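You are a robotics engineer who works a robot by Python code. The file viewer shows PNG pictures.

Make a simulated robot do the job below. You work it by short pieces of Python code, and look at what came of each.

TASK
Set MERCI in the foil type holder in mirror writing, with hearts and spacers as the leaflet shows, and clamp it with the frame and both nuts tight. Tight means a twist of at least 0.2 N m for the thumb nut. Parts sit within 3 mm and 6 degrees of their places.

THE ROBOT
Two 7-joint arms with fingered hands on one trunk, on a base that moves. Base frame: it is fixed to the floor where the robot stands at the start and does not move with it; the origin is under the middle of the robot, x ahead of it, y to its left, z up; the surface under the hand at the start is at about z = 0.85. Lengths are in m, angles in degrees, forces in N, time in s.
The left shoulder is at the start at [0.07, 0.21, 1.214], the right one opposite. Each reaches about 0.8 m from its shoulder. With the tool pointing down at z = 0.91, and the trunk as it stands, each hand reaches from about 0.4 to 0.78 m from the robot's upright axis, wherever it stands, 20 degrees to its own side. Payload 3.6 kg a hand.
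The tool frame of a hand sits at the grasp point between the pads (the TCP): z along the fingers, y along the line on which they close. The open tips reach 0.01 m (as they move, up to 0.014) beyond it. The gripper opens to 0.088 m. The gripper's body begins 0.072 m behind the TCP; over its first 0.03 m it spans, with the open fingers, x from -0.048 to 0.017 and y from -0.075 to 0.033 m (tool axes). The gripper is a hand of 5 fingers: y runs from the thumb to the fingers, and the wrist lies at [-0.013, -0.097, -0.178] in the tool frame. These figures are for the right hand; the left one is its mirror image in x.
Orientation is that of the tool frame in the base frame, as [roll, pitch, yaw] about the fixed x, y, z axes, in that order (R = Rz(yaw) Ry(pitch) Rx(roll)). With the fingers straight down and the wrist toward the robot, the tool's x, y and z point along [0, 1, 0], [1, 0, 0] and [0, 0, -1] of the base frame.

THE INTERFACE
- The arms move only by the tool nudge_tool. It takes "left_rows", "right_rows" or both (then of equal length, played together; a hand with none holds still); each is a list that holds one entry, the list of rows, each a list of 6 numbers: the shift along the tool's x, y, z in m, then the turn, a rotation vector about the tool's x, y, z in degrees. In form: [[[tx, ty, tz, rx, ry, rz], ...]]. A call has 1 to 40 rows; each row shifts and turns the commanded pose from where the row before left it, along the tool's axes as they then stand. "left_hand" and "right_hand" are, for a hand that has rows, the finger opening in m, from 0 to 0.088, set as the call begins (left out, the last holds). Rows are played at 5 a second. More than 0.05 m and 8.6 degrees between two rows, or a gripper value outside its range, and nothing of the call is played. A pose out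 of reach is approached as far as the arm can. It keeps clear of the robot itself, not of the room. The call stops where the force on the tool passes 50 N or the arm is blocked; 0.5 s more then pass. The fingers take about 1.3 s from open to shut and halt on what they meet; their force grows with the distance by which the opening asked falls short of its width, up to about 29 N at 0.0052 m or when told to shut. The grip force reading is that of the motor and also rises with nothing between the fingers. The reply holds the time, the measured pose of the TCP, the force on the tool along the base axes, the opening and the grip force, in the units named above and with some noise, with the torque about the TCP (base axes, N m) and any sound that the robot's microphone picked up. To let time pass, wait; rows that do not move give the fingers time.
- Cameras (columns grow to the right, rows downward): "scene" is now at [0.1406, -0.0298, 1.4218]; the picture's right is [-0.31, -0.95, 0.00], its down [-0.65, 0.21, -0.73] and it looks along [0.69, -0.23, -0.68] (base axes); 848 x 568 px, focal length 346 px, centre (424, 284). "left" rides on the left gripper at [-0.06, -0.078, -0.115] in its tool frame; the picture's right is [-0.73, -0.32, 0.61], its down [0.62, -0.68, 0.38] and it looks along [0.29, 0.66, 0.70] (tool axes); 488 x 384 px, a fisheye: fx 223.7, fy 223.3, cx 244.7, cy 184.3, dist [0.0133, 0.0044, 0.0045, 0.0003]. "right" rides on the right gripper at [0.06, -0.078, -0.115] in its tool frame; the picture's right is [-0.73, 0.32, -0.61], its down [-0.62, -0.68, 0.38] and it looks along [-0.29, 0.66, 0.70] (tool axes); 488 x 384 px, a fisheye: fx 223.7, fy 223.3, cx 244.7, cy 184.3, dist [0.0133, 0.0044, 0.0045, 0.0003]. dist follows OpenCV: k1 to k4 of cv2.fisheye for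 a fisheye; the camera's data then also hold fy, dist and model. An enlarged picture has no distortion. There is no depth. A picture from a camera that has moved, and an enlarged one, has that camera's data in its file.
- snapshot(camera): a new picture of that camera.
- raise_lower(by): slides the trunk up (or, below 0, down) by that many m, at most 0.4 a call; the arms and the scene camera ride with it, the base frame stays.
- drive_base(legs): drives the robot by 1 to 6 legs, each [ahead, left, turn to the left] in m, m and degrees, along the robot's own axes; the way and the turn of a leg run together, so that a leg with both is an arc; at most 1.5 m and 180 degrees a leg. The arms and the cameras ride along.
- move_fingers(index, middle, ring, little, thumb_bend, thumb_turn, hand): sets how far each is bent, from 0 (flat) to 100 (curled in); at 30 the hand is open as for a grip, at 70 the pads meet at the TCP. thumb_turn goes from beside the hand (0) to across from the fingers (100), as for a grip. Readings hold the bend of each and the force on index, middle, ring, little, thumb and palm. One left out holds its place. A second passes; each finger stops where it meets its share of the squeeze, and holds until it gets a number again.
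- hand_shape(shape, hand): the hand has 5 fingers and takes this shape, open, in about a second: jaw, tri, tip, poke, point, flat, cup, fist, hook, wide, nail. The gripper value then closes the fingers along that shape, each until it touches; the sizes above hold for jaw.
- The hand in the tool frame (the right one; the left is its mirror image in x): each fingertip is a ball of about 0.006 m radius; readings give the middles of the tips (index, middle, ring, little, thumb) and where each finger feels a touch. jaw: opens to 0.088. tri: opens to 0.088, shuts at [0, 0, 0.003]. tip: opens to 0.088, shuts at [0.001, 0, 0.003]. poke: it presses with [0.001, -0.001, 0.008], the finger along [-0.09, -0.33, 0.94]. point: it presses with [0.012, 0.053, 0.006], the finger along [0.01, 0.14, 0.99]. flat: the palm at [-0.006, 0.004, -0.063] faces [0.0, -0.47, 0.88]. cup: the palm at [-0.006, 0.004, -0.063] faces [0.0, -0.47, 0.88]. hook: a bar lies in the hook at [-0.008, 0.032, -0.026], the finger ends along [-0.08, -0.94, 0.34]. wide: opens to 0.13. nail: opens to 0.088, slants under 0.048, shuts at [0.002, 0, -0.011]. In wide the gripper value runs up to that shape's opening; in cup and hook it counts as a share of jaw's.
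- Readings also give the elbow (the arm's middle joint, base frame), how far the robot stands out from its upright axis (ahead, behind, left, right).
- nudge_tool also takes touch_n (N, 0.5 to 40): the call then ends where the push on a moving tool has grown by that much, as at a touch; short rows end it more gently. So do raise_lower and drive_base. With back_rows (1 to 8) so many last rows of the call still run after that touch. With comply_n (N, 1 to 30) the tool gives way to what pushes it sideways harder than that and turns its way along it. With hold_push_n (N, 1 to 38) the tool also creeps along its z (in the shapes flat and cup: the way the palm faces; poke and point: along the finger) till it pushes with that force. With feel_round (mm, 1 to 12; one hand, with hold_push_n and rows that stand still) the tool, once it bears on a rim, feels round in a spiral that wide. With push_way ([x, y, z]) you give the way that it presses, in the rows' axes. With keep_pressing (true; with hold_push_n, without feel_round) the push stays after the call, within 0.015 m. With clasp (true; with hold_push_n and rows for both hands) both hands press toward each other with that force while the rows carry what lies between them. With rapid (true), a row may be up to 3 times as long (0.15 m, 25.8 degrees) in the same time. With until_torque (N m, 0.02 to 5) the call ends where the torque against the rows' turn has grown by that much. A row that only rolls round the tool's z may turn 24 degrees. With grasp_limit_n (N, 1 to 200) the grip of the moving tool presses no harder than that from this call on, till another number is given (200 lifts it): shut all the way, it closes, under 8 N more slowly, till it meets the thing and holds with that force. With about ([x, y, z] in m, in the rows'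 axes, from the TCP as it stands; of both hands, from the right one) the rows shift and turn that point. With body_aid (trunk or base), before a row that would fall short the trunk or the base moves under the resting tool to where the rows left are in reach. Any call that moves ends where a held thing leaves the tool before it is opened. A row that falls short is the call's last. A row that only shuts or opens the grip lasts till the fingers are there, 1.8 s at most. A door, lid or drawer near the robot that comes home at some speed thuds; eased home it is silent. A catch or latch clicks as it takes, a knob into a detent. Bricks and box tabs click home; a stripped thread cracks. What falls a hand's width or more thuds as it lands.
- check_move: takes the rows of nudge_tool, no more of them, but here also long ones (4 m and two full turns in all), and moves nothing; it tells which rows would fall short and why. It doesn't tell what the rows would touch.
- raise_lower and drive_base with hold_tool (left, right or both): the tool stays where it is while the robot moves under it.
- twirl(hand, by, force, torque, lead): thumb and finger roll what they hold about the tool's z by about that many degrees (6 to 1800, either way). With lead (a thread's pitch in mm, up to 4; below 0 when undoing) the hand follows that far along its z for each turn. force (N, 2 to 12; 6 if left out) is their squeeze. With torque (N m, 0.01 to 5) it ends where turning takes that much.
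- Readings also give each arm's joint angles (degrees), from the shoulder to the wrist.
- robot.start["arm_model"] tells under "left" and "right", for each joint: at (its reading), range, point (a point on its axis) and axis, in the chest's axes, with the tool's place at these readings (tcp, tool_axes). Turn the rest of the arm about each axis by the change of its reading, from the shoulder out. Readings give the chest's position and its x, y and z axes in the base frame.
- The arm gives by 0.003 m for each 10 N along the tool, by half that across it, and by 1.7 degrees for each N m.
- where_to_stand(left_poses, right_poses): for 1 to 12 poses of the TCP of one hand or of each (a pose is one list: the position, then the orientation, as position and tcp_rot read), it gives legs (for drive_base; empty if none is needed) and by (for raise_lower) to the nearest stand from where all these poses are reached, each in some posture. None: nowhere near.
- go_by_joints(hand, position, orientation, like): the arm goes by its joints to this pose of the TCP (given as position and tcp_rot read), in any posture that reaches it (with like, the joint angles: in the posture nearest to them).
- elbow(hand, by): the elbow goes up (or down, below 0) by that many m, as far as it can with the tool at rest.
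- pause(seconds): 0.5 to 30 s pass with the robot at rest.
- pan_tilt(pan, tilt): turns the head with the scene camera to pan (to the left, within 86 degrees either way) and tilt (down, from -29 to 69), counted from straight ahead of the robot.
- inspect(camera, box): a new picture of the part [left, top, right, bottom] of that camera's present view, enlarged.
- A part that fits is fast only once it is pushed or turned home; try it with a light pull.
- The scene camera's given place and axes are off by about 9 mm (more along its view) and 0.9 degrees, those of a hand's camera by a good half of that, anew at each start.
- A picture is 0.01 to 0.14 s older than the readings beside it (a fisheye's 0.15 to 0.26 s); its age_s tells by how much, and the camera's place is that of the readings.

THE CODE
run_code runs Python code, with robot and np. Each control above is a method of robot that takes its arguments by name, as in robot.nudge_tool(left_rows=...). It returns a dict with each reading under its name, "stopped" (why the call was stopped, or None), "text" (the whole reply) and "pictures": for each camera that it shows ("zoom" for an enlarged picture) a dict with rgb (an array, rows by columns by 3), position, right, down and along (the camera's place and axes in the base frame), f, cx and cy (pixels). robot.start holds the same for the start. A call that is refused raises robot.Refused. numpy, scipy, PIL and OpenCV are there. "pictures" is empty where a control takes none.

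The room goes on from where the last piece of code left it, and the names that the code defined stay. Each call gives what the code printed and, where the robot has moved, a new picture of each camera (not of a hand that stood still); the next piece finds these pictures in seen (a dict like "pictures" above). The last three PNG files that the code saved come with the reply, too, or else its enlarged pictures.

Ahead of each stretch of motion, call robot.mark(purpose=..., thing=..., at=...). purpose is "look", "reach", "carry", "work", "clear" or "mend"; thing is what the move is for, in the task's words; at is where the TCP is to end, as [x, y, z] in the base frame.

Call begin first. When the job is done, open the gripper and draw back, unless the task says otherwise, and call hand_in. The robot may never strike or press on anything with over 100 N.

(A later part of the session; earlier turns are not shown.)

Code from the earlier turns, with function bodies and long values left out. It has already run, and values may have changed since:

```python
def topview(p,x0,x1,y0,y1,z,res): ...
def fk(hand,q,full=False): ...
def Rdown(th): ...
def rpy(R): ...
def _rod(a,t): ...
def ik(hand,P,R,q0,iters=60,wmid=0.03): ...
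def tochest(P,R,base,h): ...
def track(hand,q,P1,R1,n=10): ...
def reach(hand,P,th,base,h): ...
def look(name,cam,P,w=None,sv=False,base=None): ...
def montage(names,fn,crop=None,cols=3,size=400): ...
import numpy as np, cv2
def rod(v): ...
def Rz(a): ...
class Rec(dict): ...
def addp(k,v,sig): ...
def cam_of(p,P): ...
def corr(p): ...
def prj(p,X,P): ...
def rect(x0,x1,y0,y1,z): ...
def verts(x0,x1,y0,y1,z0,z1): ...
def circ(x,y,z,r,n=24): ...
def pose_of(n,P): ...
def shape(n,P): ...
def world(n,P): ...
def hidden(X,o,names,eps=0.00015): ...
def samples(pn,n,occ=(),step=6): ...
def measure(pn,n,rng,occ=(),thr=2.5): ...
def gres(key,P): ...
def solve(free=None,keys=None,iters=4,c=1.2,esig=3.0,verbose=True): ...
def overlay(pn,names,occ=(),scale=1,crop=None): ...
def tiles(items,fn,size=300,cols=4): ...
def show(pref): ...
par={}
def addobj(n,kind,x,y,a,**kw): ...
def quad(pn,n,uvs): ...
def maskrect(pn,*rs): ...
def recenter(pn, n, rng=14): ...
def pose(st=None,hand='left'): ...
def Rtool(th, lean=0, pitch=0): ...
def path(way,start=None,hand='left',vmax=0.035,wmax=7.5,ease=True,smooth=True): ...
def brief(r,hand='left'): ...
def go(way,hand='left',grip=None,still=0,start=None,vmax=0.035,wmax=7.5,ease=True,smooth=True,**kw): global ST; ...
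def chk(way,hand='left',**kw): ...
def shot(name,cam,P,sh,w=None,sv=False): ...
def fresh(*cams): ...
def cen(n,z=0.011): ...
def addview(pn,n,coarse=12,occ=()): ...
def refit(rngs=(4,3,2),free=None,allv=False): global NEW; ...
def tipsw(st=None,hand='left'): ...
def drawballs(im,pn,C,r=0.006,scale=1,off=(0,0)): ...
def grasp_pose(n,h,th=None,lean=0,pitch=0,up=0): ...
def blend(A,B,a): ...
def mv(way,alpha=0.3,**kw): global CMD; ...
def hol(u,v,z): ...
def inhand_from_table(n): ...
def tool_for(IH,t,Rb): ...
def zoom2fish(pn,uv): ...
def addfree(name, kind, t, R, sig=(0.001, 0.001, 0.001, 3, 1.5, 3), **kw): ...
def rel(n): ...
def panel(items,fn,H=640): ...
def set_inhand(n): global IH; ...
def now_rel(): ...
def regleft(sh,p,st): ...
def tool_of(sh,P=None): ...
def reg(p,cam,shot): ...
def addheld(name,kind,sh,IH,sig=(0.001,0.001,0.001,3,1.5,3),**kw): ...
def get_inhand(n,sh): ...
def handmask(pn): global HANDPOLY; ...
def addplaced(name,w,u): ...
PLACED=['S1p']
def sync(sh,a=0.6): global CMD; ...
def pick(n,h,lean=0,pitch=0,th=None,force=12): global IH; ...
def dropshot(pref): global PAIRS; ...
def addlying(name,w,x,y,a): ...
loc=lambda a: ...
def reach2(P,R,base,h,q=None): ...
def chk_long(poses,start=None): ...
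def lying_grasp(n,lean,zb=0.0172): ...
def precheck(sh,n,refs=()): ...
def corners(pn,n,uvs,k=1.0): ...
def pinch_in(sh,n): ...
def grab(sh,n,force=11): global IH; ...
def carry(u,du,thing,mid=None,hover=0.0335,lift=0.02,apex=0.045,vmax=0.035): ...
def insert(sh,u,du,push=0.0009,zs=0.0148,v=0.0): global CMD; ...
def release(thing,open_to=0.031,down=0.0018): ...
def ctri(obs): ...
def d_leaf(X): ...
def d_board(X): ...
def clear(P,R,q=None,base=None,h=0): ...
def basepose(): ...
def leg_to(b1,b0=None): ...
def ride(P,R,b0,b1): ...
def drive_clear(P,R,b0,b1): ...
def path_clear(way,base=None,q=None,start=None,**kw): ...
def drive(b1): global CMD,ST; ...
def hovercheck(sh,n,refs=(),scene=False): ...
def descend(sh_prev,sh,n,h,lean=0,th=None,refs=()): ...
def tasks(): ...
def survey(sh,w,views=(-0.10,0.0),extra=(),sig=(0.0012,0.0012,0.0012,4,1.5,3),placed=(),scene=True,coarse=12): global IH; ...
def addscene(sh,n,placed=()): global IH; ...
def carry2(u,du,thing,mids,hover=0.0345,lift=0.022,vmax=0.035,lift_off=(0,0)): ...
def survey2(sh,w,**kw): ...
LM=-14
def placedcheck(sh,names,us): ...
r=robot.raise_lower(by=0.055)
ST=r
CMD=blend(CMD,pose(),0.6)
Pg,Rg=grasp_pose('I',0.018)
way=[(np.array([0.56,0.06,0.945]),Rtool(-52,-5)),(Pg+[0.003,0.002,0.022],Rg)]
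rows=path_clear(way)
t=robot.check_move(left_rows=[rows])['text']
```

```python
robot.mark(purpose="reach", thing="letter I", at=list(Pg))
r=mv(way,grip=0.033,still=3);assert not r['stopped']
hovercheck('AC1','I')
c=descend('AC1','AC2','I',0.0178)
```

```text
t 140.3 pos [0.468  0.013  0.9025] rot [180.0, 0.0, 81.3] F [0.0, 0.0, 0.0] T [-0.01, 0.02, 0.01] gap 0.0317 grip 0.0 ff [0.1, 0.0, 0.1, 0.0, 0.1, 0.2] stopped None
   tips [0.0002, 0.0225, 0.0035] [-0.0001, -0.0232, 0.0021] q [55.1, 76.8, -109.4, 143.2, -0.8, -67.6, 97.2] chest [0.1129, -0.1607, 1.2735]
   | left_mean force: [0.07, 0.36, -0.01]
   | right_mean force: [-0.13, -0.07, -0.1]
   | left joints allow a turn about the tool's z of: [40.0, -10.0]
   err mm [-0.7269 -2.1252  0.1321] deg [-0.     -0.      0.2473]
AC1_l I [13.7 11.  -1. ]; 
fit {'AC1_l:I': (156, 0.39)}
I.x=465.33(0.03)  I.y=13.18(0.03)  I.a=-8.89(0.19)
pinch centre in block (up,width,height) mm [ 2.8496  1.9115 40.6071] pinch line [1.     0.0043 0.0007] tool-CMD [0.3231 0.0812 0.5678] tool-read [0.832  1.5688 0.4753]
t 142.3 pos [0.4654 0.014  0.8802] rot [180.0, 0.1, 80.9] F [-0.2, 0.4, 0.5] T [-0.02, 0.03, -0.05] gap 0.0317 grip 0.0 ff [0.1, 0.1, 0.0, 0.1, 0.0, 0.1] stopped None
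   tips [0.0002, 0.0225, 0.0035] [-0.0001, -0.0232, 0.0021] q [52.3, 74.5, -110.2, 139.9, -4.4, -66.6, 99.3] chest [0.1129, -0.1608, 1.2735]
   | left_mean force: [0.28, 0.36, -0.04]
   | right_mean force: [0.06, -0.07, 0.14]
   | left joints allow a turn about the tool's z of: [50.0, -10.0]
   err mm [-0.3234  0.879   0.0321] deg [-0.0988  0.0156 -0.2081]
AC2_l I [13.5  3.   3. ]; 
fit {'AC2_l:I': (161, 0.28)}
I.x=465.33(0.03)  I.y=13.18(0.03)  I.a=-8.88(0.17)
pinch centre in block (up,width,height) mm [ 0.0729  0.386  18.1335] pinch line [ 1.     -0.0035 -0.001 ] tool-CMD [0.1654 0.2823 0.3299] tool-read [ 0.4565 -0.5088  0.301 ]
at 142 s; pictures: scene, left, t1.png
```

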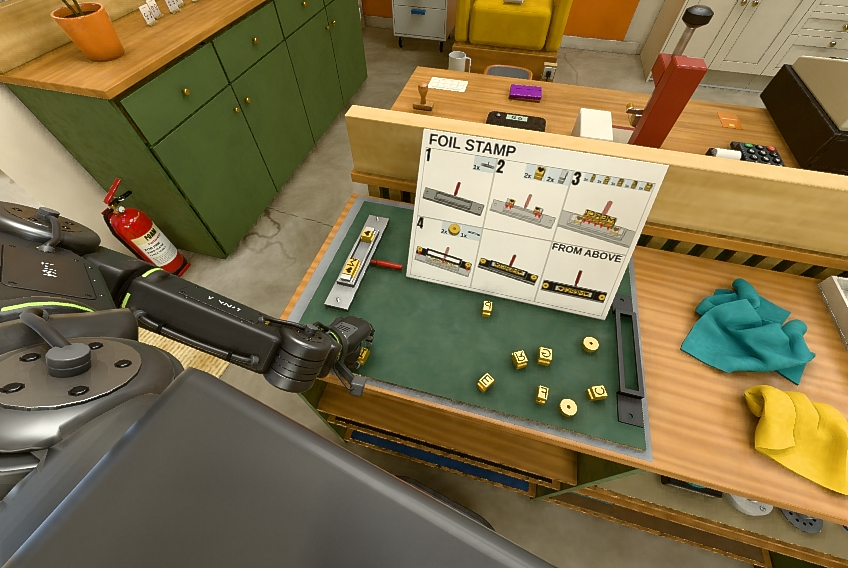

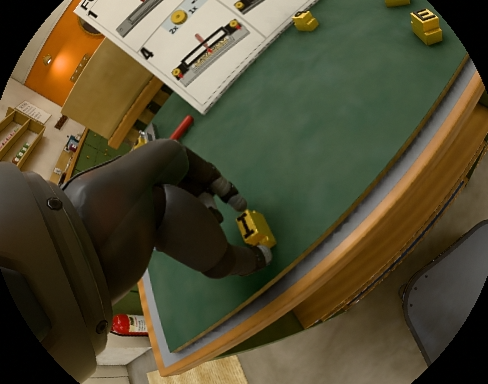

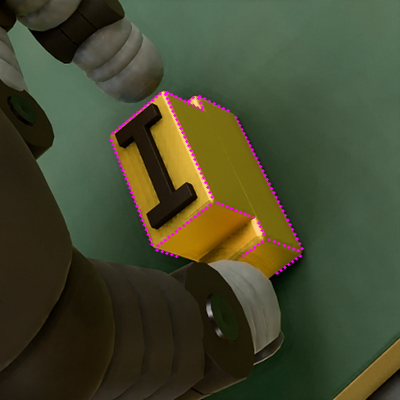

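```python
placedcheck('AC2',['Mp','H1p','H2p'],[-0.01])
grab('AC2','I',force=11)
carry2(0.0399,-0.0035,'letter I',[([0.56,0.045,0.935],Rtool(-45)),([0.67,0.088,0.94],Rtool(-80))],hover=0.0365)
survey('AD','I',views=(-0.08,-0.02,0.12),placed=['H2p'])
```

```text
AC2_p0 HO [12.9  0.   0. ]; AC2_p0 H1p [12.7 -1.  -1. ]; AC2_p0 H2p [13.9  1.  -1. ]; AC2_p0 Mp [11.8 -2.  -1. ]; 
fit {'AC2_p0:HO': (534, 0.25), 'AC2_p0:H1p': (50, 0.33), 'AC2_p0:H2p': (59, 0.3), 'AC2_p0:Mp': (55, 0.27)}
Mp (array([-33.8982,   0.519 ,  12.241 ]), array([ -0.0032,   0.0318, -89.8409]))
H1p (array([-55.4789,   0.3577,  12.3053]), array([  0.0044,   0.0056, -89.9543]))
H2p (array([56.0275,  0.0224, 12.2369]), array([ -0.0085,   0.0026, -90.0083]))
t 144.0 pos [0.4654 0.0141 0.8801] rot [180.0, 0.1, 80.9] F [-0.3, -0.2, 0.3] T [0.0, -0.01, 0.0] gap 0.0183 grip 10.6 ff [9.8, 0.1, 0.0, 0.1, 9.9, 0.0] stopped None
   tips [-0.0007, 0.0131, 0.0033] [-0.0013, -0.0144, 0.0025] q [52.3, 74.4, -110.2, 139.8, -4.4, -66.6, 99.3] chest [0.1129, -0.1608, 1.2735]
   | left_mean force: [-0.06, -0.16, 0.26]
   | left_touch: [[-0.0004, 0.0102, 0.0031], -, -, -, [-0.0008, -0.0113, 0.002]]
   | right_mean force: [0.09, -0.04, -0.07]
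   | left joints allow a turn about the tool's z of: [50.0, -10.0]
   err mm [-0.3903  0.7217 -0.269 ] deg [-0.0757 -0.0219 -0.0873]
rows 16 min leaflet/board/mat [ 60 140  42] ik err 7 q end [  74.   51. -101.   48.  139.  -67. -100.]
t 148.0 pos [0.725  0.1015 0.9164] rot [-179.9, 0.2, -1.0] F [-1.4, 0.5, 0.0] T [0.01, -0.02, 0.0] gap 0.0186 grip 11.0 ff [9.4, 0.1, 0.0, 0.0, 9.4, 0.0] stopped None
   tips [-0.0007, 0.0131, 0.0033] [-0.0013, -0.0144, 0.0025] q [69.8, 51.7, -91.5, 48.9, 131.8, -68.5, -97.4] chest [0.1163, -0.16, 1.2767]
   | left_mean force: [-0.14, 0.1, -0.64]
   | left_touch: [[-0.0009, 0.0098, 0.0034], -, -, -, [-0.0014, -0.0106, 0.0025]]
   | right_mean force: [-0.4, 0.06, 0.15]
   | left joints allow a turn about the tool's z of: [10.0, -50.0]
   err mm [ 0.1341  1.2338 -0.601 ] deg [0.0473 0.1579 0.279 ]
AD_l0 HO [10.8  5.   5. ]; AD_l1 HO [11.2 -1.  12. ]; AD_l2 HO [13.2  1.  11. ]; AD_sb HO [12.4  0.  -1. ]; 
fit {'AD_l0:HO': (170, 0.41), 'AD_l1:HO': (130, 0.43), 'AD_l2:HO': (92, 0.25), 'AD_sb:HO': (382, 0.2)}
AD_lb HO [10.4 -3.   3. ]; AD_lb I@AD [11.4  7.   7. ]; AD_sb I@AD [13.8 -4.   2. ]; AD_lb H2p [9.6 1.  1. ]; AD_sb H2p [8.8 1.  0. ]; 
fit {'AD_lb:HO': (100, 0.38), 'AD_lb:I@AD': (120, 0.29), 'AD_sb:I@AD': (37, 0.51), 'AD_lb:H2p': (42, 0.76), 'AD_sb:H2p': (22, 0.26)}
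IH [-0.9487 -1.7046 21.3056] [179.3383  -0.2763  90.989 ]
held (array([35.5402,  1.5838, 35.6665]), array([  0.8072,  -0.3946, -90.9768]))
tool-CMD [-0.2752 -0.0502 -0.3865] tool-read [-0.369  -0.9138  0.0342]
H2p (array([56.0576,  0.2702, 12.1919]), array([ -0.004 ,   0.0113, -89.8203]))
at 148 s; pictures: scene, left, t1.png
```

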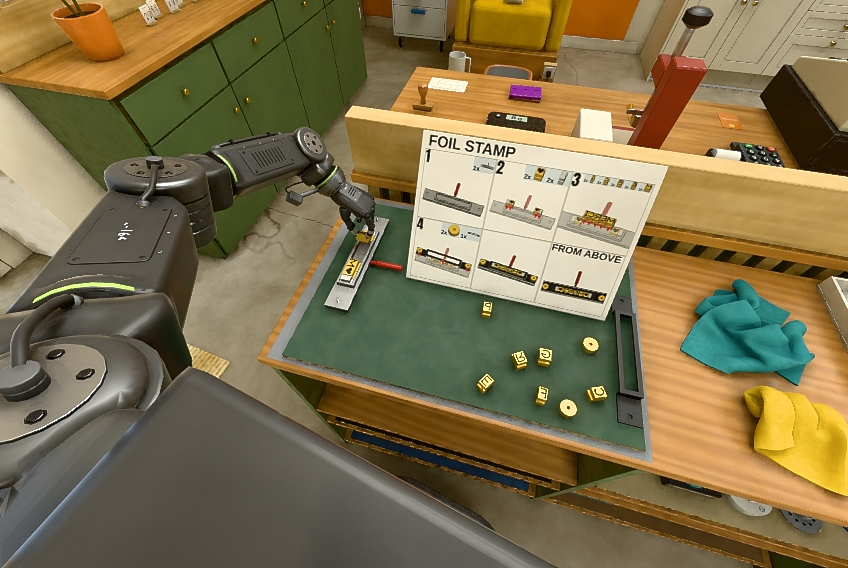

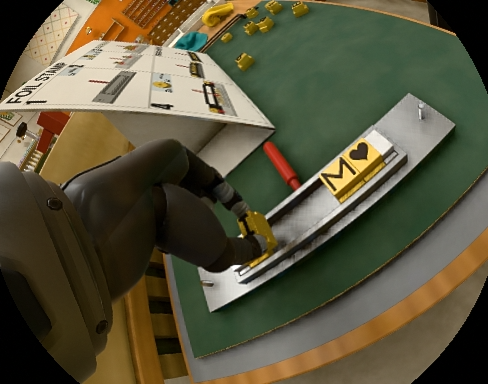

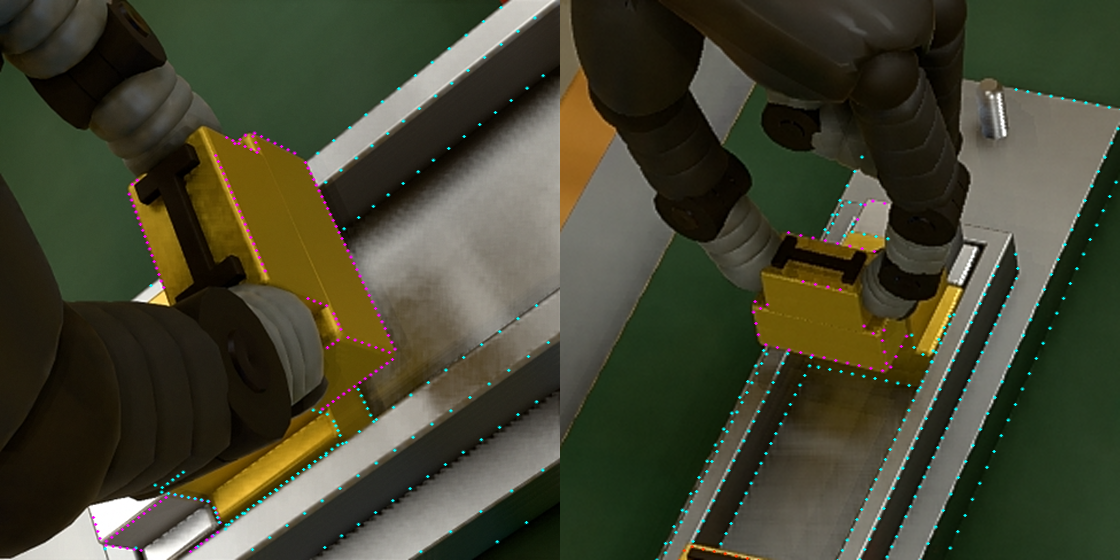

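```python
r=insert('AD',0.0402,-0.0028,push=0.0011,zs=0.0150,v=0.00015)
survey2('AE','I',views=(-0.08,-0.02,0.12))
```

```text
t 150.8 pos [0.7291 0.1007 0.897 ] rot [179.8, -1.0, 0.1] F [-1.9, -0.2, -0.9] T [0.01, -0.02, -0.01] gap 0.0186 grip 11.5 ff [9.8, 0.0, 0.0, 0.1, 9.5, 0.1] stopped None
   tips [-0.0007, 0.0131, 0.0033] [-0.0013, -0.0144, 0.0025] q [69.3, 49.3, -94.6, 44.8, 135.8, -66.5, -100.7] chest [0.114, -0.1609, 1.2726]
   | left_mean force: [-1.84, -0.53, -0.61]
   | left_touch: [[-0.0016, 0.0107, 0.0032], -, -, -, [-0.0019, -0.0114, 0.0015]]
   | right_mean force: [-0.16, -0.1, -0.27]
   | left joints allow a turn about the tool's z of: [10.0, -50.0]
   err mm [-0.9926  1.4916  1.2088] deg [ 0.0877 -0.3432  0.19  ]
   block in holder [40.4013  1.6554 16.2074] tilt [-0.3413 -0.0947] yaw -89.81
AE_l0 HO [10.4  3.   0. ]; AE_l1 HO [12.3 -3.   6. ]; AE_l2 HO [14.7 -2.   7. ]; AE_sb HO [13.  0. -1.]; 
fit {'AE_l0:HO': (149, 0.37), 'AE_l1:HO': (109, 0.41), 'AE_l2:HO': (90, 0.45), 'AE_sb:HO': (392, 0.25)}
AE_lb HO [12.1  1.  -1. ]; AE_lb I@AE [12.1  5.  -2. ]; AE_sb I@AE [12.6  1.   2. ]; 
fit {'AE_lb:HO': (113, 0.44), 'AE_lb:I@AE': (100, 0.36), 'AE_sb:I@AE': (30, 0.42)}
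IH [-1.654  -1.7177 21.4854] [178.6418  -0.2583  90.997 ]
held (array([39.7572,  0.3271, 15.506 ]), array([  0.4589,  -0.1532, -89.9519]))
tool-CMD [-0.9246  0.1321  0.695 ] tool-read [ 0.068  -1.3595 -0.5138]
at 151 s; pictures: scene, left, t1.png
```

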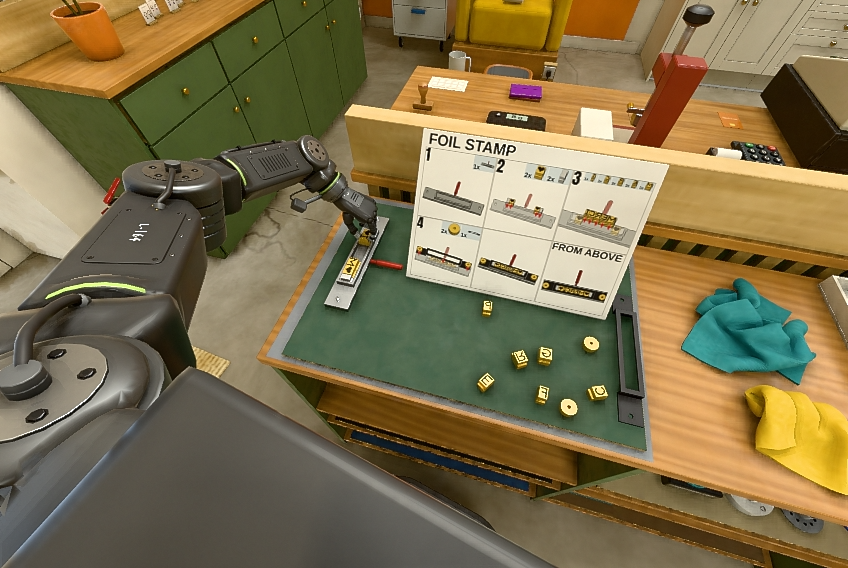

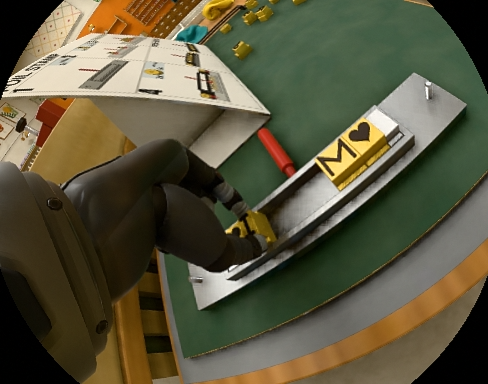

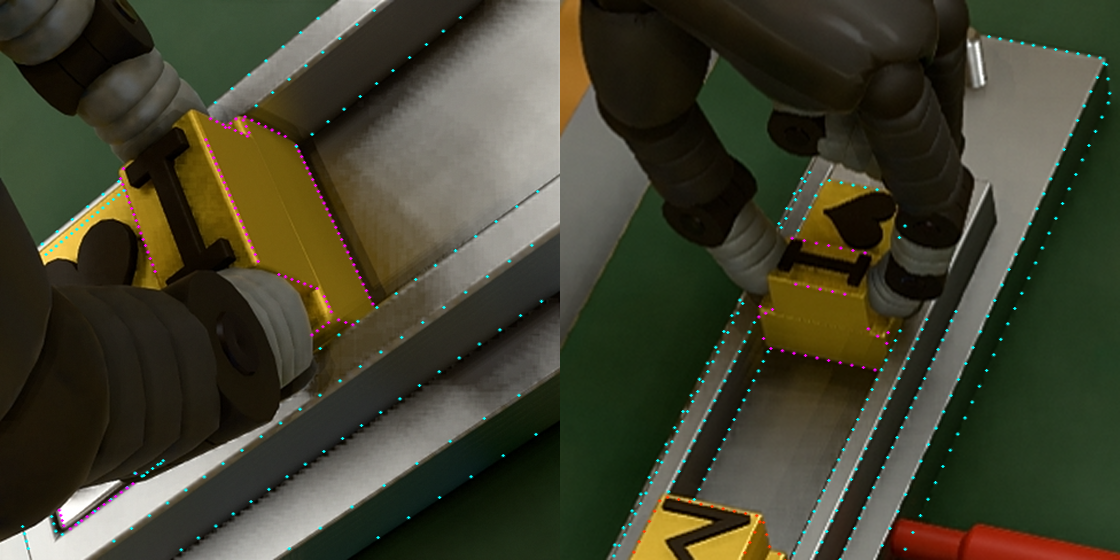

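```python
release('letter I',open_to=0.031,down=0.0014)
sync('AE',0.3);addplaced('Ip','I',0.040);PLACED.append('Ip')
def goto_pick(n,thing,mids,th=None,lean=0,grip=0.032,vmax=0.04):
    Pg,Rg=grasp_pose(n,0.018,th=th,lean=lean);P0=CMD[0].copy()
    way=[(P0+[0,0,0.022],None,0.012)]+[(np.array(p),R) for p,R in mids]+[(Pg+[0,0,0.023],Rg,0.028)]
    rows=path_clear(way,vmax=vmax);t=robot.check_move(left_rows=[rows])['text']
    if not t.startswith('every'): print(t[:900]);raise RuntimeError('reach')
    robot.mark(purpose="reach", thing=thing, at=list(Pg))
    r=mv(way,still=3,vmax=vmax);assert not r['stopped']
goto_pick('C','letter C',[([0.655,0.06,0.945],Rtool(-88)),([0.56,-0.12,0.95],Rtool(-80)),([0.505,-0.36,0.925],Rtool(-70))])
hovercheck('AF1','C')
c=descend('AF1','AF2','C',0.0176)
```

```text
t 151.8 pos [0.7293 0.0997 0.8966] rot [179.8, -1.0, 0.1] F [-2.6, -0.3, 0.1] T [-0.02, 0.01, -0.02] gap 0.0187 grip 11.2 ff [10.0, 0.0, 0.0, 0.0, 9.9, 0.0] stopped None
   tips [-0.0007, 0.0131, 0.0033] [-0.0013, -0.0144, 0.0025] q [69.1, 49.2, -94.5, 44.5, 135.8, -66.5, -100.9] chest [0.1138, -0.1609, 1.2726]
   | left_touch: [[-0.0009, 0.0105, 0.0033], -, -, -, [-0.0009, -0.0119, 0.0025]]
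   | left joints allow a turn about the tool's z of: [10.0, -50.0]
   err mm [-0.7926  0.4916  2.2088] deg [ 0.0877 -0.3432  0.19  ]
t 153.5 pos [0.7297 0.0997 0.8962] rot [179.8, -1.0, 0.1] F [0.8, 0.7, 0.1] T [-0.02, 0.01, 0.03] gap 0.0322 grip 0.0 ff [0.0, 0.1, 0.0, 0.0, 0.1, 0.1] stopped None
   tips [-0.001, 0.021, 0.0028] [-0.0004, -0.0217, 0.0018] q [69.1, 49.2, -94.5, 44.6, 135.8, -66.4, -100.8] chest [0.1145, -0.1609, 1.2726]
   | left_mean force: [-0.94, 0.01, 0.1]
   | right_mean force: [-0.28, -0.12, -0.02]
   | left joints allow a turn about the tool's z of: [10.0, -50.0]
   err mm [-0.3926  0.4916  1.8088] deg [ 0.0877 -0.3432  0.19  ]
rows 19 min leaflet/board/mat [ 52 137  56] ik err 0 q end [  69.    4. -102.   89.   43.  -48.   44.]
t 159.0 pos [ 0.4952 -0.4085  0.9037] rot [-180.0, 0.0, 20.6] F [-0.4, -0.7, 0.0] T [0.02, 0.0, 0.03] gap 0.0322 grip 0.1 ff [0.0, 0.1, 0.0, 0.1, 0.0, 0.0] stopped None
   tips [-0.001, 0.021, 0.0028] [-0.0004, -0.0217, 0.0018] q [67.2, 4.9, -99.9, 89.7, 42.1, -48.7, 42.9] chest [0.1142, -0.1613, 1.2741]
   | left_mean force: [0.2, -0.1, -0.15]
   | right_mean force: [-0.06, 0.0, -0.03]
   | left joints allow a turn about the tool's z of: [90.0, -70.0]
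   err mm [-1.3003  0.7074  0.3321] deg [ 0.      0.     -0.0787]
AF1_l C [14.1  6.  -3. ]; 
fit {'AF1_l:C': (148, 0.34)}
C.x=496.34(0.07)  C.y=-408.84(0.07)  C.a=-69.38(0.32)
pinch centre in block (up,width,height) mm [-0.7299 -0.0119 41.7411] pinch line [ 1.     -0.0002  0.0002] tool-CMD [0.1007 0.4595 0.6415] tool-read [ 1.0109 -0.0356  0.409 ]
t 160.9 pos [ 0.4962 -0.4096  0.88  ] rot [-180.0, 0.0, 20.5] F [0.1, -0.7, -0.1] T [0.0, 0.04, -0.02] gap 0.0322 grip 0.0 ff [0.1, 0.0, 0.0, 0.1, 0.1, 0.0] stopped None
   tips [-0.001, 0.021, 0.0028] [-0.0004, -0.0217, 0.0018] q [64.6, 4.1, -100.9, 86.4, 40.1, -46.3, 42.2] chest [0.1142, -0.1613, 1.2741]
   | left_mean force: [0.41, -0.08, -0.11]
   | right_mean force: [-0.13, 0.23, -0.2]
   | left joints allow a turn about the tool's z of: [20.0, -70.0]
   err mm [-0.281  -0.3856  0.0321] deg [ 0.      0.     -0.1219]
AF2_l C [13.6  5.  -3. ]; 
fit {'AF2_l:C': (176, 0.41)}
C.x=496.33(0.05)  C.y=-408.84(0.05)  C.a=-69.42(0.25)
pinch centre in block (up,width,height) mm [-0.2049  0.2712 17.6882] pinch line [ 1.     -0.0005 -0.0001] tool-CMD [0.1997 0.323  0.0849] tool-read [0.4526 0.67   0.056 ]
at 161 s; pictures: scene, left, t1.png
```

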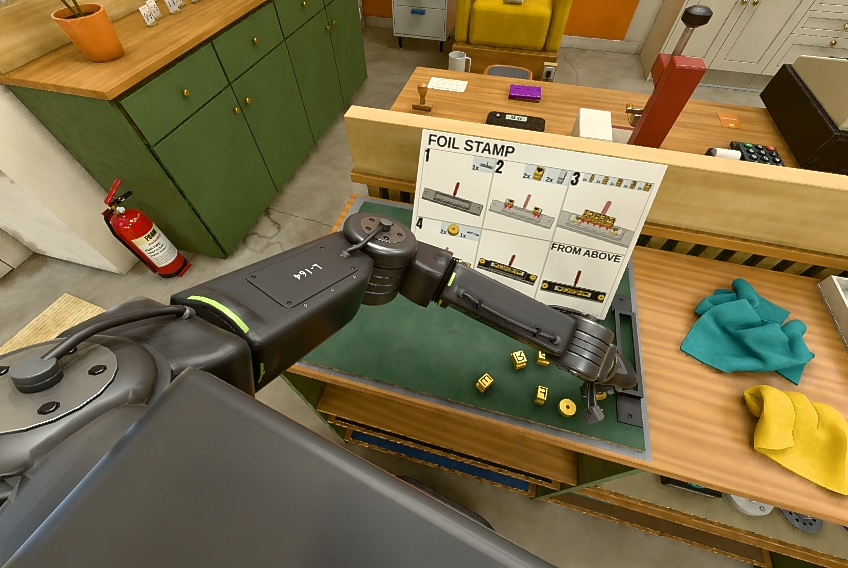

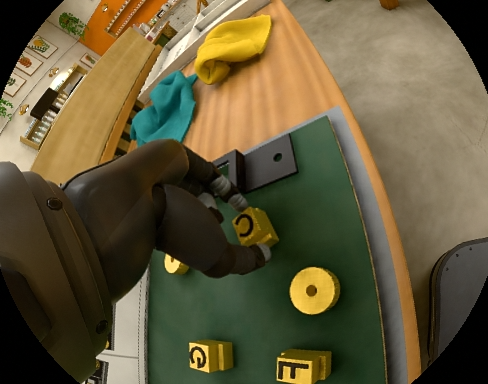

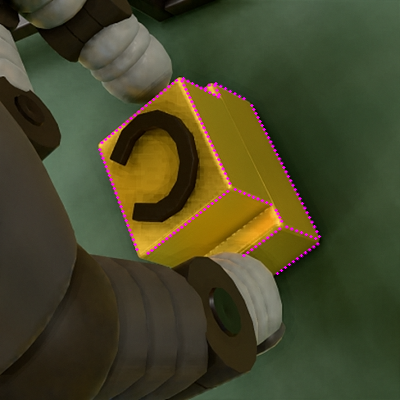

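```python
grab('AF2','C',force=11)
carry2(0.0251,-0.0035,'letter C',[([0.51,-0.35,0.935],Rtool(-72)),([0.565,-0.12,0.945],Rtool(-80)),([0.665,0.065,0.942],Rtool(-89))],hover=0.0365,lift=0.026)
survey('AG','C',views=(-0.08,-0.02,0.12),placed=['Ip'])
```

```text
t 162.6 pos [ 0.4963 -0.4096  0.8798] rot [-180.0, 0.0, 20.6] F [-0.9, 0.2, -0.7] T [0.04, 0.02, 0.02] gap 0.0191 grip 10.5 ff [9.8, 0.0, 0.0, 0.0, 9.8, 0.0] stopped None
   tips [-0.0002, 0.0136, 0.0026] [0.0, -0.014, 0.0023] q [64.6, 4.1, -100.9, 86.3, 40.1, -46.3, 42.2] chest [0.1143, -0.1614, 1.2741]
   | left_mean force: [0.18, 0.03, 0.03]
   | left_touch: [[-0.0006, 0.011, 0.0028], -, -, -, [-0.0009, -0.01, 0.0025]]
   | right_mean force: [0.0, -0.03, -0.04]
   | left joints allow a turn about the tool's z of: [20.0, -70.0]
   err mm [-0.2727 -0.5408 -0.222 ] deg [ 0.0005 -0.0082  0.0276]
rows 21 min leaflet/board/mat [ 51 155  40] ik err 0 q end [ 73.  55. -99.  55. 136. -65. -97.]
t 168.3 pos [0.7098 0.1008 0.9146] rot [-179.9, 0.0, -1.0] F [0.5, -0.2, 0.0] T [-0.03, -0.03, -0.03] gap 0.0191 grip 11.0 ff [9.7, 0.0, 0.0, 0.1, 9.7, 0.0] stopped None
   tips [-0.0002, 0.0136, 0.0026] [0.0, -0.014, 0.0023] q [72.5, 55.6, -97.3, 56.3, 134.6, -64.6, -96.3] chest [0.1147, -0.1595, 1.2726]
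   | left_mean force: [0.01, -0.05, -0.84]
   | left_touch: [[0.0004, 0.0112, 0.0039], -, -, -, [0.0003, -0.01, 0.0024]]
   | right_mean force: [-0.32, 0.04, -0.05]
   | left joints allow a turn about the tool's z of: [20.0, -50.0]
   err mm [-0.1596 -0.0278 -1.956 ] deg [ 0.0958 -0.0148  0.105 ]
AG_l0 HO [ 9.8 -5.  -2. ]; AG_l1 HO [11.3 -2.  -7. ]; AG_l2 HO [12.3 -1.  -3. ]; AG_sb HO [12.5  0.  -1. ]; 
fit {'AG_l0:HO': (152, 0.52), 'AG_l1:HO': (136, 0.31), 'AG_l2:HO': (105, 0.22), 'AG_sb:HO': (400, 0.24)}
AG_lb HO [10.6  0.   0. ]; AG_lb C@AG [13.1 -1.   4. ]; AG_sb C@AG [14.  2.  1.]; AG_lb Ip [9. 1. 0.]; AG_sb Ip [7. 1. 0.]; 
fit {'AG_lb:HO': (99, 0.3), 'AG_lb:C@AG': (129, 0.34), 'AG_sb:C@AG': (46, 0.65), 'AG_lb:Ip': (30, 0.31), 'AG_sb:Ip': (8, 1.04)}
IH [ 0.4262 -0.117  21.2302] [-179.9788    0.1436   90.2025]
held (array([22.2326,  0.9492, 33.8903]), array([ -0.0036,  -0.022 , -90.1331]))
tool-CMD [ 0.0074  0.9746 -1.3811] tool-read [ 0.1192  0.994  -0.0119]
Ip (array([39.8693,  0.4056, 12.2278]), array([ -0.0059,   0.0235, -89.8323]))
at 168 s; pictures: scene, left, t1.png
```

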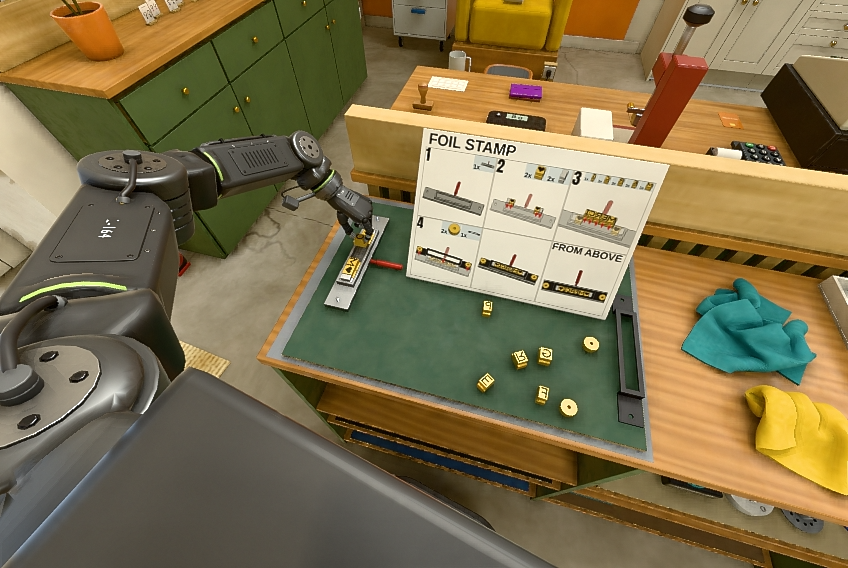

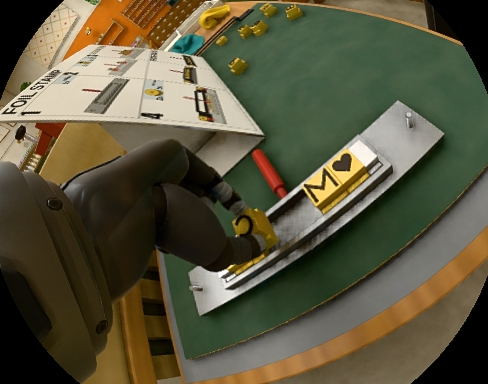

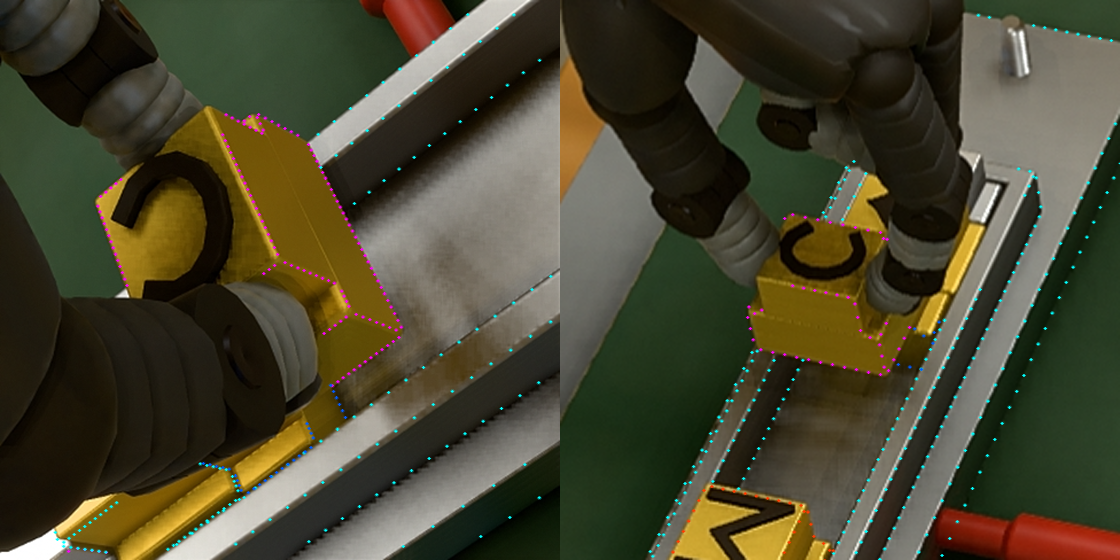

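```python
r=insert('AG',0.0249,-0.0028,push=0.0014,zs=0.0150,v=0.00015)
survey2('AH','C',views=(-0.08,-0.02,0.12))
thE=par['E.a']-360;PE,RE=grasp_pose('E',0.018,th=thE);PR,RR_=grasp_pose('R',0.018)
print(PE,thE,PR,par['R.a'])
chk_long([(CMD[0]+[0,0,0.025],CMD[1]),([0.62,0.03,0.95],Rtool(-115)),([0.52,-0.12,0.945],Rtool(-165)),(PE+[0,0,0.023],RE),(PE,RE)])
q=np.array(ST['left_joint angles'])
for P,R in [([0.62,0.03,0.95],Rtool(-115)),([0.52,-0.12,0.945],Rtool(-165)),(PE+[0,0,0.023],RE),(PE,RE)]:
    q,e=reach2(P,R,basepose(),0.058,q);print(q,e)
```

```text
t 170.9 pos [0.7125 0.1001 0.8962] rot [-179.9, 0.0, -1.0] F [-1.8, 0.0, -0.9] T [0.01, -0.01, 0.03] gap 0.0191 grip 10.7 ff [9.5, 0.0, 0.0, 0.1, 9.9, 0.0] stopped None
   tips [-0.0002, 0.0136, 0.0026] [0.0, -0.014, 0.0023] q [69.8, 52.8, -96.2, 51.5, 135.3, -64.9, -98.9] chest [0.1144, -0.1595, 1.2726]
   | left_mean force: [-0.41, 0.32, -0.85]
   | left_touch: [[-0.0004, 0.0102, 0.0032], -, -, -, [0.0, -0.0111, 0.0022]]
   | right_mean force: [0.02, 0.47, 0.11]
   | left joints allow a turn about the tool's z of: [20.0, -50.0]
   err mm [-1.4727 -0.8257  0.5021] deg [-0.044  -0.0199 -0.1258]
   block in holder [24.8511 -0.7204 15.5022] tilt [-0.0207  0.0437] yaw -90.13
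AH_l0 HO [ 9.6  0.  -2. ]; AH_l1 HO [12.3  5.  -5. ]; AH_l2 HO [13.6  1.   1. ]; AH_sb HO [13.1  0.   0. ]; 
fit {'AH_l0:HO': (130, 0.27), 'AH_l1:HO': (111, 0.32), 'AH_l2:HO': (104, 0.32), 'AH_sb:HO': (391, 0.22)}
AH_lb HO [11.2  3.  -3. ]; AH_lb C@AH [11.3  2.   0. ]; AH_sb C@AH [13.1 -1.   0. ]; 
fit {'AH_lb:HO': (98, 0.39), 'AH_lb:C@AH': (112, 0.34), 'AH_sb:C@AH': (34, 0.34)}
IH [-0.0791 -0.474  20.8851] [179.4275   0.0021  90.2114]
held (array([24.8077, -0.5421, 16.0551]), array([  0.6101,  -0.1114, -90.1491]))
tool-CMD [-1.0006 -1.0163  0.7092] tool-read [ 0.4722 -0.1905  0.2071]
[ 0.4687 -0.2164  0.8804] -214.94497001012778 [ 0.5276 -0.2711  0.8804] -150.59748415169634
every row is in reach

[ 78.  62. -99.  86. 125. -67. -94.] 0
[  79.   39. -102.   96.  117.  -78. -103.] 0
[  88.    3. -125.   83.  124.  -79. -135.] 0
[  85.    1. -126.   80.  123.  -78. -136.] 0
at 171 s; pictures: scene, left, t1.png
```

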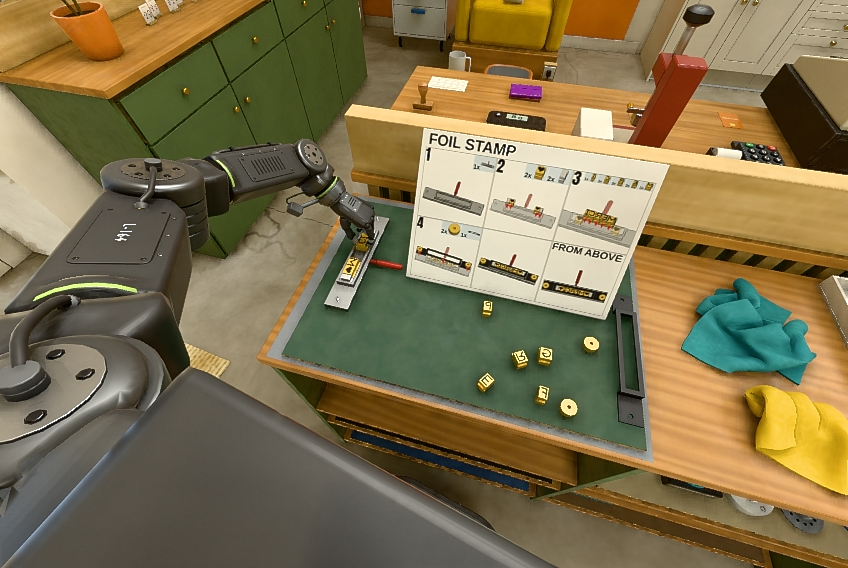

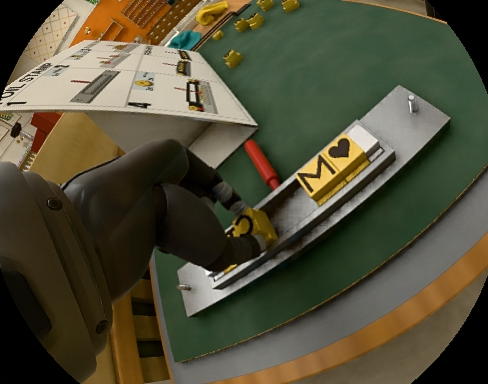

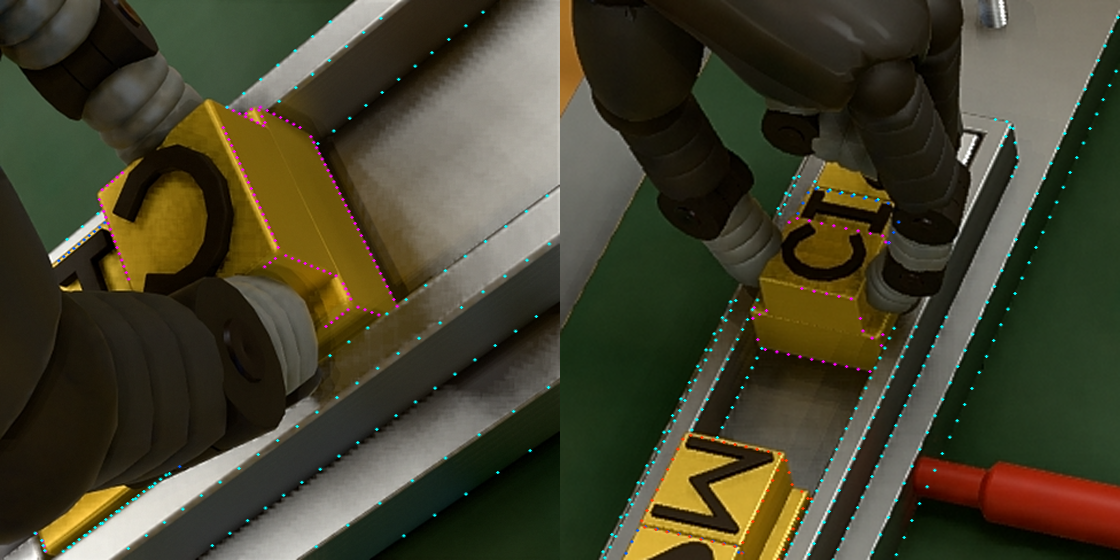

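```python
CMD=(CMD[0]+[0.0,0,0],CMD[1]);r=mv([(CMD[0]+[0.0007,0.0004,-0.0017],None,0.001)],touch_n=2.5,alpha=0)
robot.mark(purpose="clear", thing="letter C", at=list(CMD[0]+[0,0,0.025]))
r=mv([],grip=0.032,still=1)
sync('AH',0.3);addplaced('Cp','C',0.025);PLACED.append('Cp')
goto_pick('E','letter E',[([0.62,0.03,0.95],Rtool(-118)),([0.515,-0.12,0.945],Rtool(-170))],th=thE)
hovercheck('AI1','E')
c=descend('AI1','AI2','E',0.0176,th=par['E.a']-360)
```

```text
t 171.9 pos [0.7139 0.0998 0.8958] rot [-179.9, 0.0, -1.0] F [-2.8, -0.1, 0.0] T [-0.02, 0.01, 0.02] gap 0.0191 grip 10.8 ff [9.9, 0.0, 0.1, 0.0, 9.9, 0.0] stopped None
   tips [-0.0002, 0.0136, 0.0026] [0.0, -0.014, 0.0023] q [69.6, 52.5, -96.0, 50.8, 135.4, -65.0, -99.2] chest [0.1138, -0.1606, 1.2719]
   | left_touch: [[0.0001, 0.011, 0.0031], -, -, -, [0.0007, -0.0102, 0.0025]]
   | left joints allow a turn about the tool's z of: [20.0, -50.0]
   err mm [-0.7727 -1.5257  1.8021] deg [-0.044  -0.0199 -0.1258]
t 173.5 pos [0.7143 0.0999 0.8947] rot [-179.9, 0.0, -1.0] F [0.4, -0.1, -0.2] T [-0.01, -0.02, 0.0] gap 0.0332 grip 0.0 ff [0.1, 0.0, 0.0, 0.1, 0.0, 0.0] stopped None
   tips [-0.0002, 0.0219, 0.0031] [0.0007, -0.0215, 0.0018] q [69.6, 52.4, -96.0, 50.7, 135.4, -65.0, -99.3] chest [0.1138, -0.1611, 1.2711]
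   | left_mean force: [-0.61, 0.14, 0.05]
   | right_mean force: [0.13, -0.22, 0.0]
   | left joints allow a turn about the tool's z of: [20.0, -50.0]
   err mm [-0.3727 -1.4257  0.7021] deg [-0.044  -0.0199 -0.1258]
rows 20 min leaflet/board/mat [ 57 149  56] ik err 0 q end [  88.    3. -125.   83.  124.  -79. -135.]
t 179.2 pos [ 0.469  -0.2173  0.905 ] rot [-179.8, 0.1, -124.9] F [-0.1, 0.5, 0.1] T [-0.01, -0.02, 0.02] gap 0.0332 grip 0.0 ff [0.0, 0.0, 0.0, 0.0, 0.0, 0.1] stopped None
   tips [-0.0002, 0.0219, 0.0031] [0.0006, -0.0224, 0.0017] q [87.1, 3.2, -123.5, 83.9, 121.6, -79.4, -134.1] chest [0.1148, -0.1615, 1.2777]
   | left_mean force: [0.23, -0.05, -0.31]
   | right_mean force: [0.11, -0.16, 0.17]
   | left joints allow a turn about the tool's z of: [70.0, -100.0]
   err mm [ 0.3004 -0.9253  1.6321] deg [-0.0325 -0.2212  0.0448]
AI1_l E [13.6  2.   8. ]; 
fit {'AI1_l:E': (166, 0.39)}
E.x=469.03(0.05)  E.y=-216.62(0.05)  E.a=144.97(0.26)
pinch centre in block (up,width,height) mm [ 0.0497  0.3795 43.2735] pinch line [ 1.      0.0004 -0.0033] tool-CMD [-0.3539 -0.0169  1.7825] tool-read [-0.5642  0.6307  0.64  ]
t 181.6 pos [ 0.4675 -0.2172  0.8802] rot [179.8, -0.2, -124.9] F [0.6, 0.2, 0.3] T [0.01, -0.02, 0.0] gap 0.0332 grip 0.0 ff [0.1, 0.0, 0.0, 0.1, 0.0, 0.0] stopped None
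   tips [-0.0002, 0.0219, 0.0031] [0.0006, -0.0224, 0.0017] q [83.4, 2.3, -124.2, 80.0, 119.9, -79.1, -135.9] chest [0.1148, -0.1615, 1.2777]
   | left_mean force: [-0.28, -0.07, -0.13]
   | right_mean force: [-0.25, -0.07, -0.02]
   | left joints allow a turn about the tool's z of: [70.0, -110.0]
   err mm [-1.2056 -0.8125  0.2321] deg [-0.0493  0.2785  0.1289]
AI2_l E [ 13.5 -15.    8. ]; 
fit {'AI2_l:E': (171, 0.5)}
E.x=469.02(0.04)  E.y=-216.63(0.04)  E.a=145.01(0.23)
pinch centre in block (up,width,height) mm [ 0.5312 -0.5408 16.9466] pinch line [ 1.     -0.0005  0.0035] tool-CMD [-0.0046  0.8112 -0.6752] tool-read [ 1.0804  1.5424 -0.8841]
at 182 s; pictures: scene, left, t1.png
```

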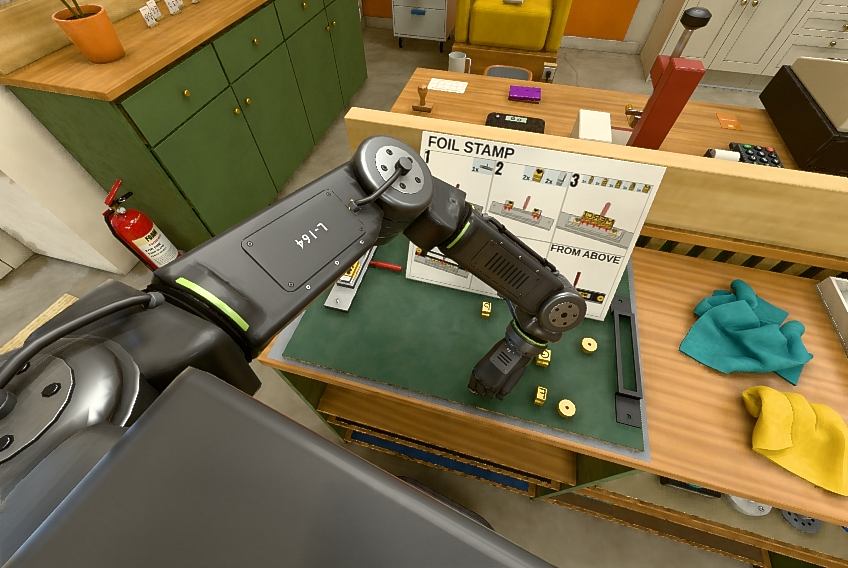

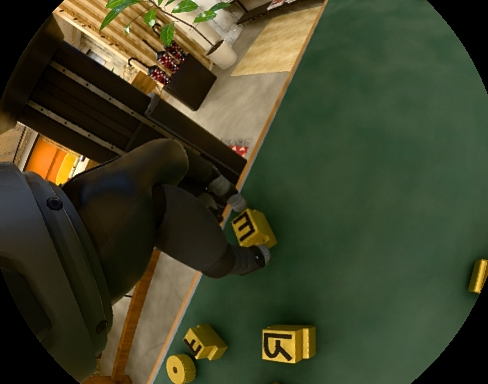

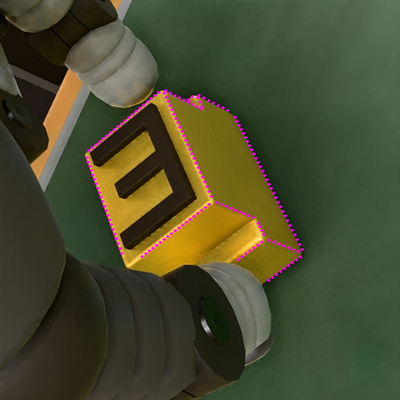

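```python
grab('AI2','E',force=11)
carry2(-0.0134,0.004,'letter E',[([0.51,-0.13,0.935],Rtool(-172)),([0.61,0.03,0.945],Rtool(-120))],hover=0.0375,lift=0.024)
survey('AJ','E',views=(-0.10,-0.05,0.10),placed=['Mp','Cp'])
```

```text
t 183.3 pos [ 0.4673 -0.2174  0.8801] rot [179.8, -0.3, -124.9] F [0.4, 0.5, 0.1] T [0.04, 0.0, -0.02] gap 0.0184 grip 10.8 ff [9.7, 0.1, 0.0, 0.0, 9.7, 0.0] stopped None
   tips [-0.0024, 0.0127, 0.0033] [-0.0003, -0.015, 0.0023] q [83.4, 2.3, -124.1, 79.9, 119.9, -79.1, -135.9] chest [0.1148, -0.1615, 1.2777]
   | left_mean force: [-0.09, -0.18, 0.02]
   | left_touch: [[-0.001, 0.0108, 0.0032], -, -, -, [0.0, -0.0109, 0.0019]]
   | right_mean force: [0.03, 0.09, 0.18]
   | left joints allow a turn about the tool's z of: [70.0, -110.0]
   err mm [-1.2823 -1.4179  0.514 ] deg [-0.1847  0.2171  0.1155]
rows 22 min leaflet/board/mat [ 68 186  42] ik err 0 q end [  88.   59. -126.   68.  151.  -54. -102.]
t 189.4 pos [0.6777 0.1005 0.9155] rot [179.4, 0.1, -1.1] F [1.0, 1.1, 0.1] T [-0.03, 0.02, -0.02] gap 0.017 grip 10.7 ff [9.6, 0.0, 0.0, 0.1, 9.6, 0.1] stopped None
   tips [-0.0013, 0.013, 0.0035] [-0.0003, -0.015, 0.0023] q [82.0, 61.1, -114.5, 68.6, 143.0, -56.2, -98.0] chest [0.1146, -0.1596, 1.275]
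   | left_mean force: [0.01, -0.13, -0.97]
   | left_touch: [[-0.0006, 0.01, 0.0039], -, -, -, [0.0, -0.0107, 0.0019]]
   | right_mean force: [-0.04, -0.06, -0.21]
   | left joints allow a turn about the tool's z of: [30.0, -40.0]
   err mm [-0.4374 -0.1994 -1.3159] deg [-0.3977  0.1347  0.0027]
AJ_l0 HO [13.9 -2.  -1. ]; AJ_l1 HO [12.4 -4.  -2. ]; AJ_l2 HO [10.5 -1.   0. ]; AJ_sb HO [12.2  0.  -1. ]; 
fit {'AJ_l0:HO': (191, 0.48), 'AJ_l1:HO': (212, 0.59), 'AJ_l2:HO': (147, 0.26), 'AJ_sb:HO': (410, 0.24)}
AJ_lb HO [ 9.1  3.  -2. ]; AJ_lb E@AJ [13.2  7.  -3. ]; AJ_sb E@AJ [13.1 -1.   4. ]; AJ_lb Mp [12.5 -2.   1. ]; AJ_sb Mp [11.9 -1.   0. ]; AJ_lb Cp [11.5 -2.  -1. ]; AJ_sb Cp [11.2  0.   0. ]; 
fit {'AJ_lb:HO': (68, 0.56), 'AJ_lb:E@AJ': (130, 0.28), 'AJ_sb:E@AJ': (46, 0.35), 'AJ_lb:Mp': (108, 0.45), 'AJ_sb:Mp': (46, 0.55), 'AJ_lb:Cp': (58, 0.28), 'AJ_sb:Cp': (9, 1.08)}
IH [-0.1973 -0.9651 20.5035] [179.9948  -0.4607  90.1826]
held (array([-11.2829,  -0.0729,  35.1172]), array([  0.0469,   0.0358, -90.2405]))
tool-CMD [-0.9962  0.1414 -1.3251] tool-read [-0.6899  0.281  -0.404 ]
Mp (array([-33.628 ,   0.5019,  12.2752]), array([ -0.0338,   0.0286, -90.054 ]))
Cp (array([25.1931, -0.3792, 12.2444]), array([  0.0091,  -0.0112, -89.6845]))
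at 189 s; pictures: scene, left, t1.png
```

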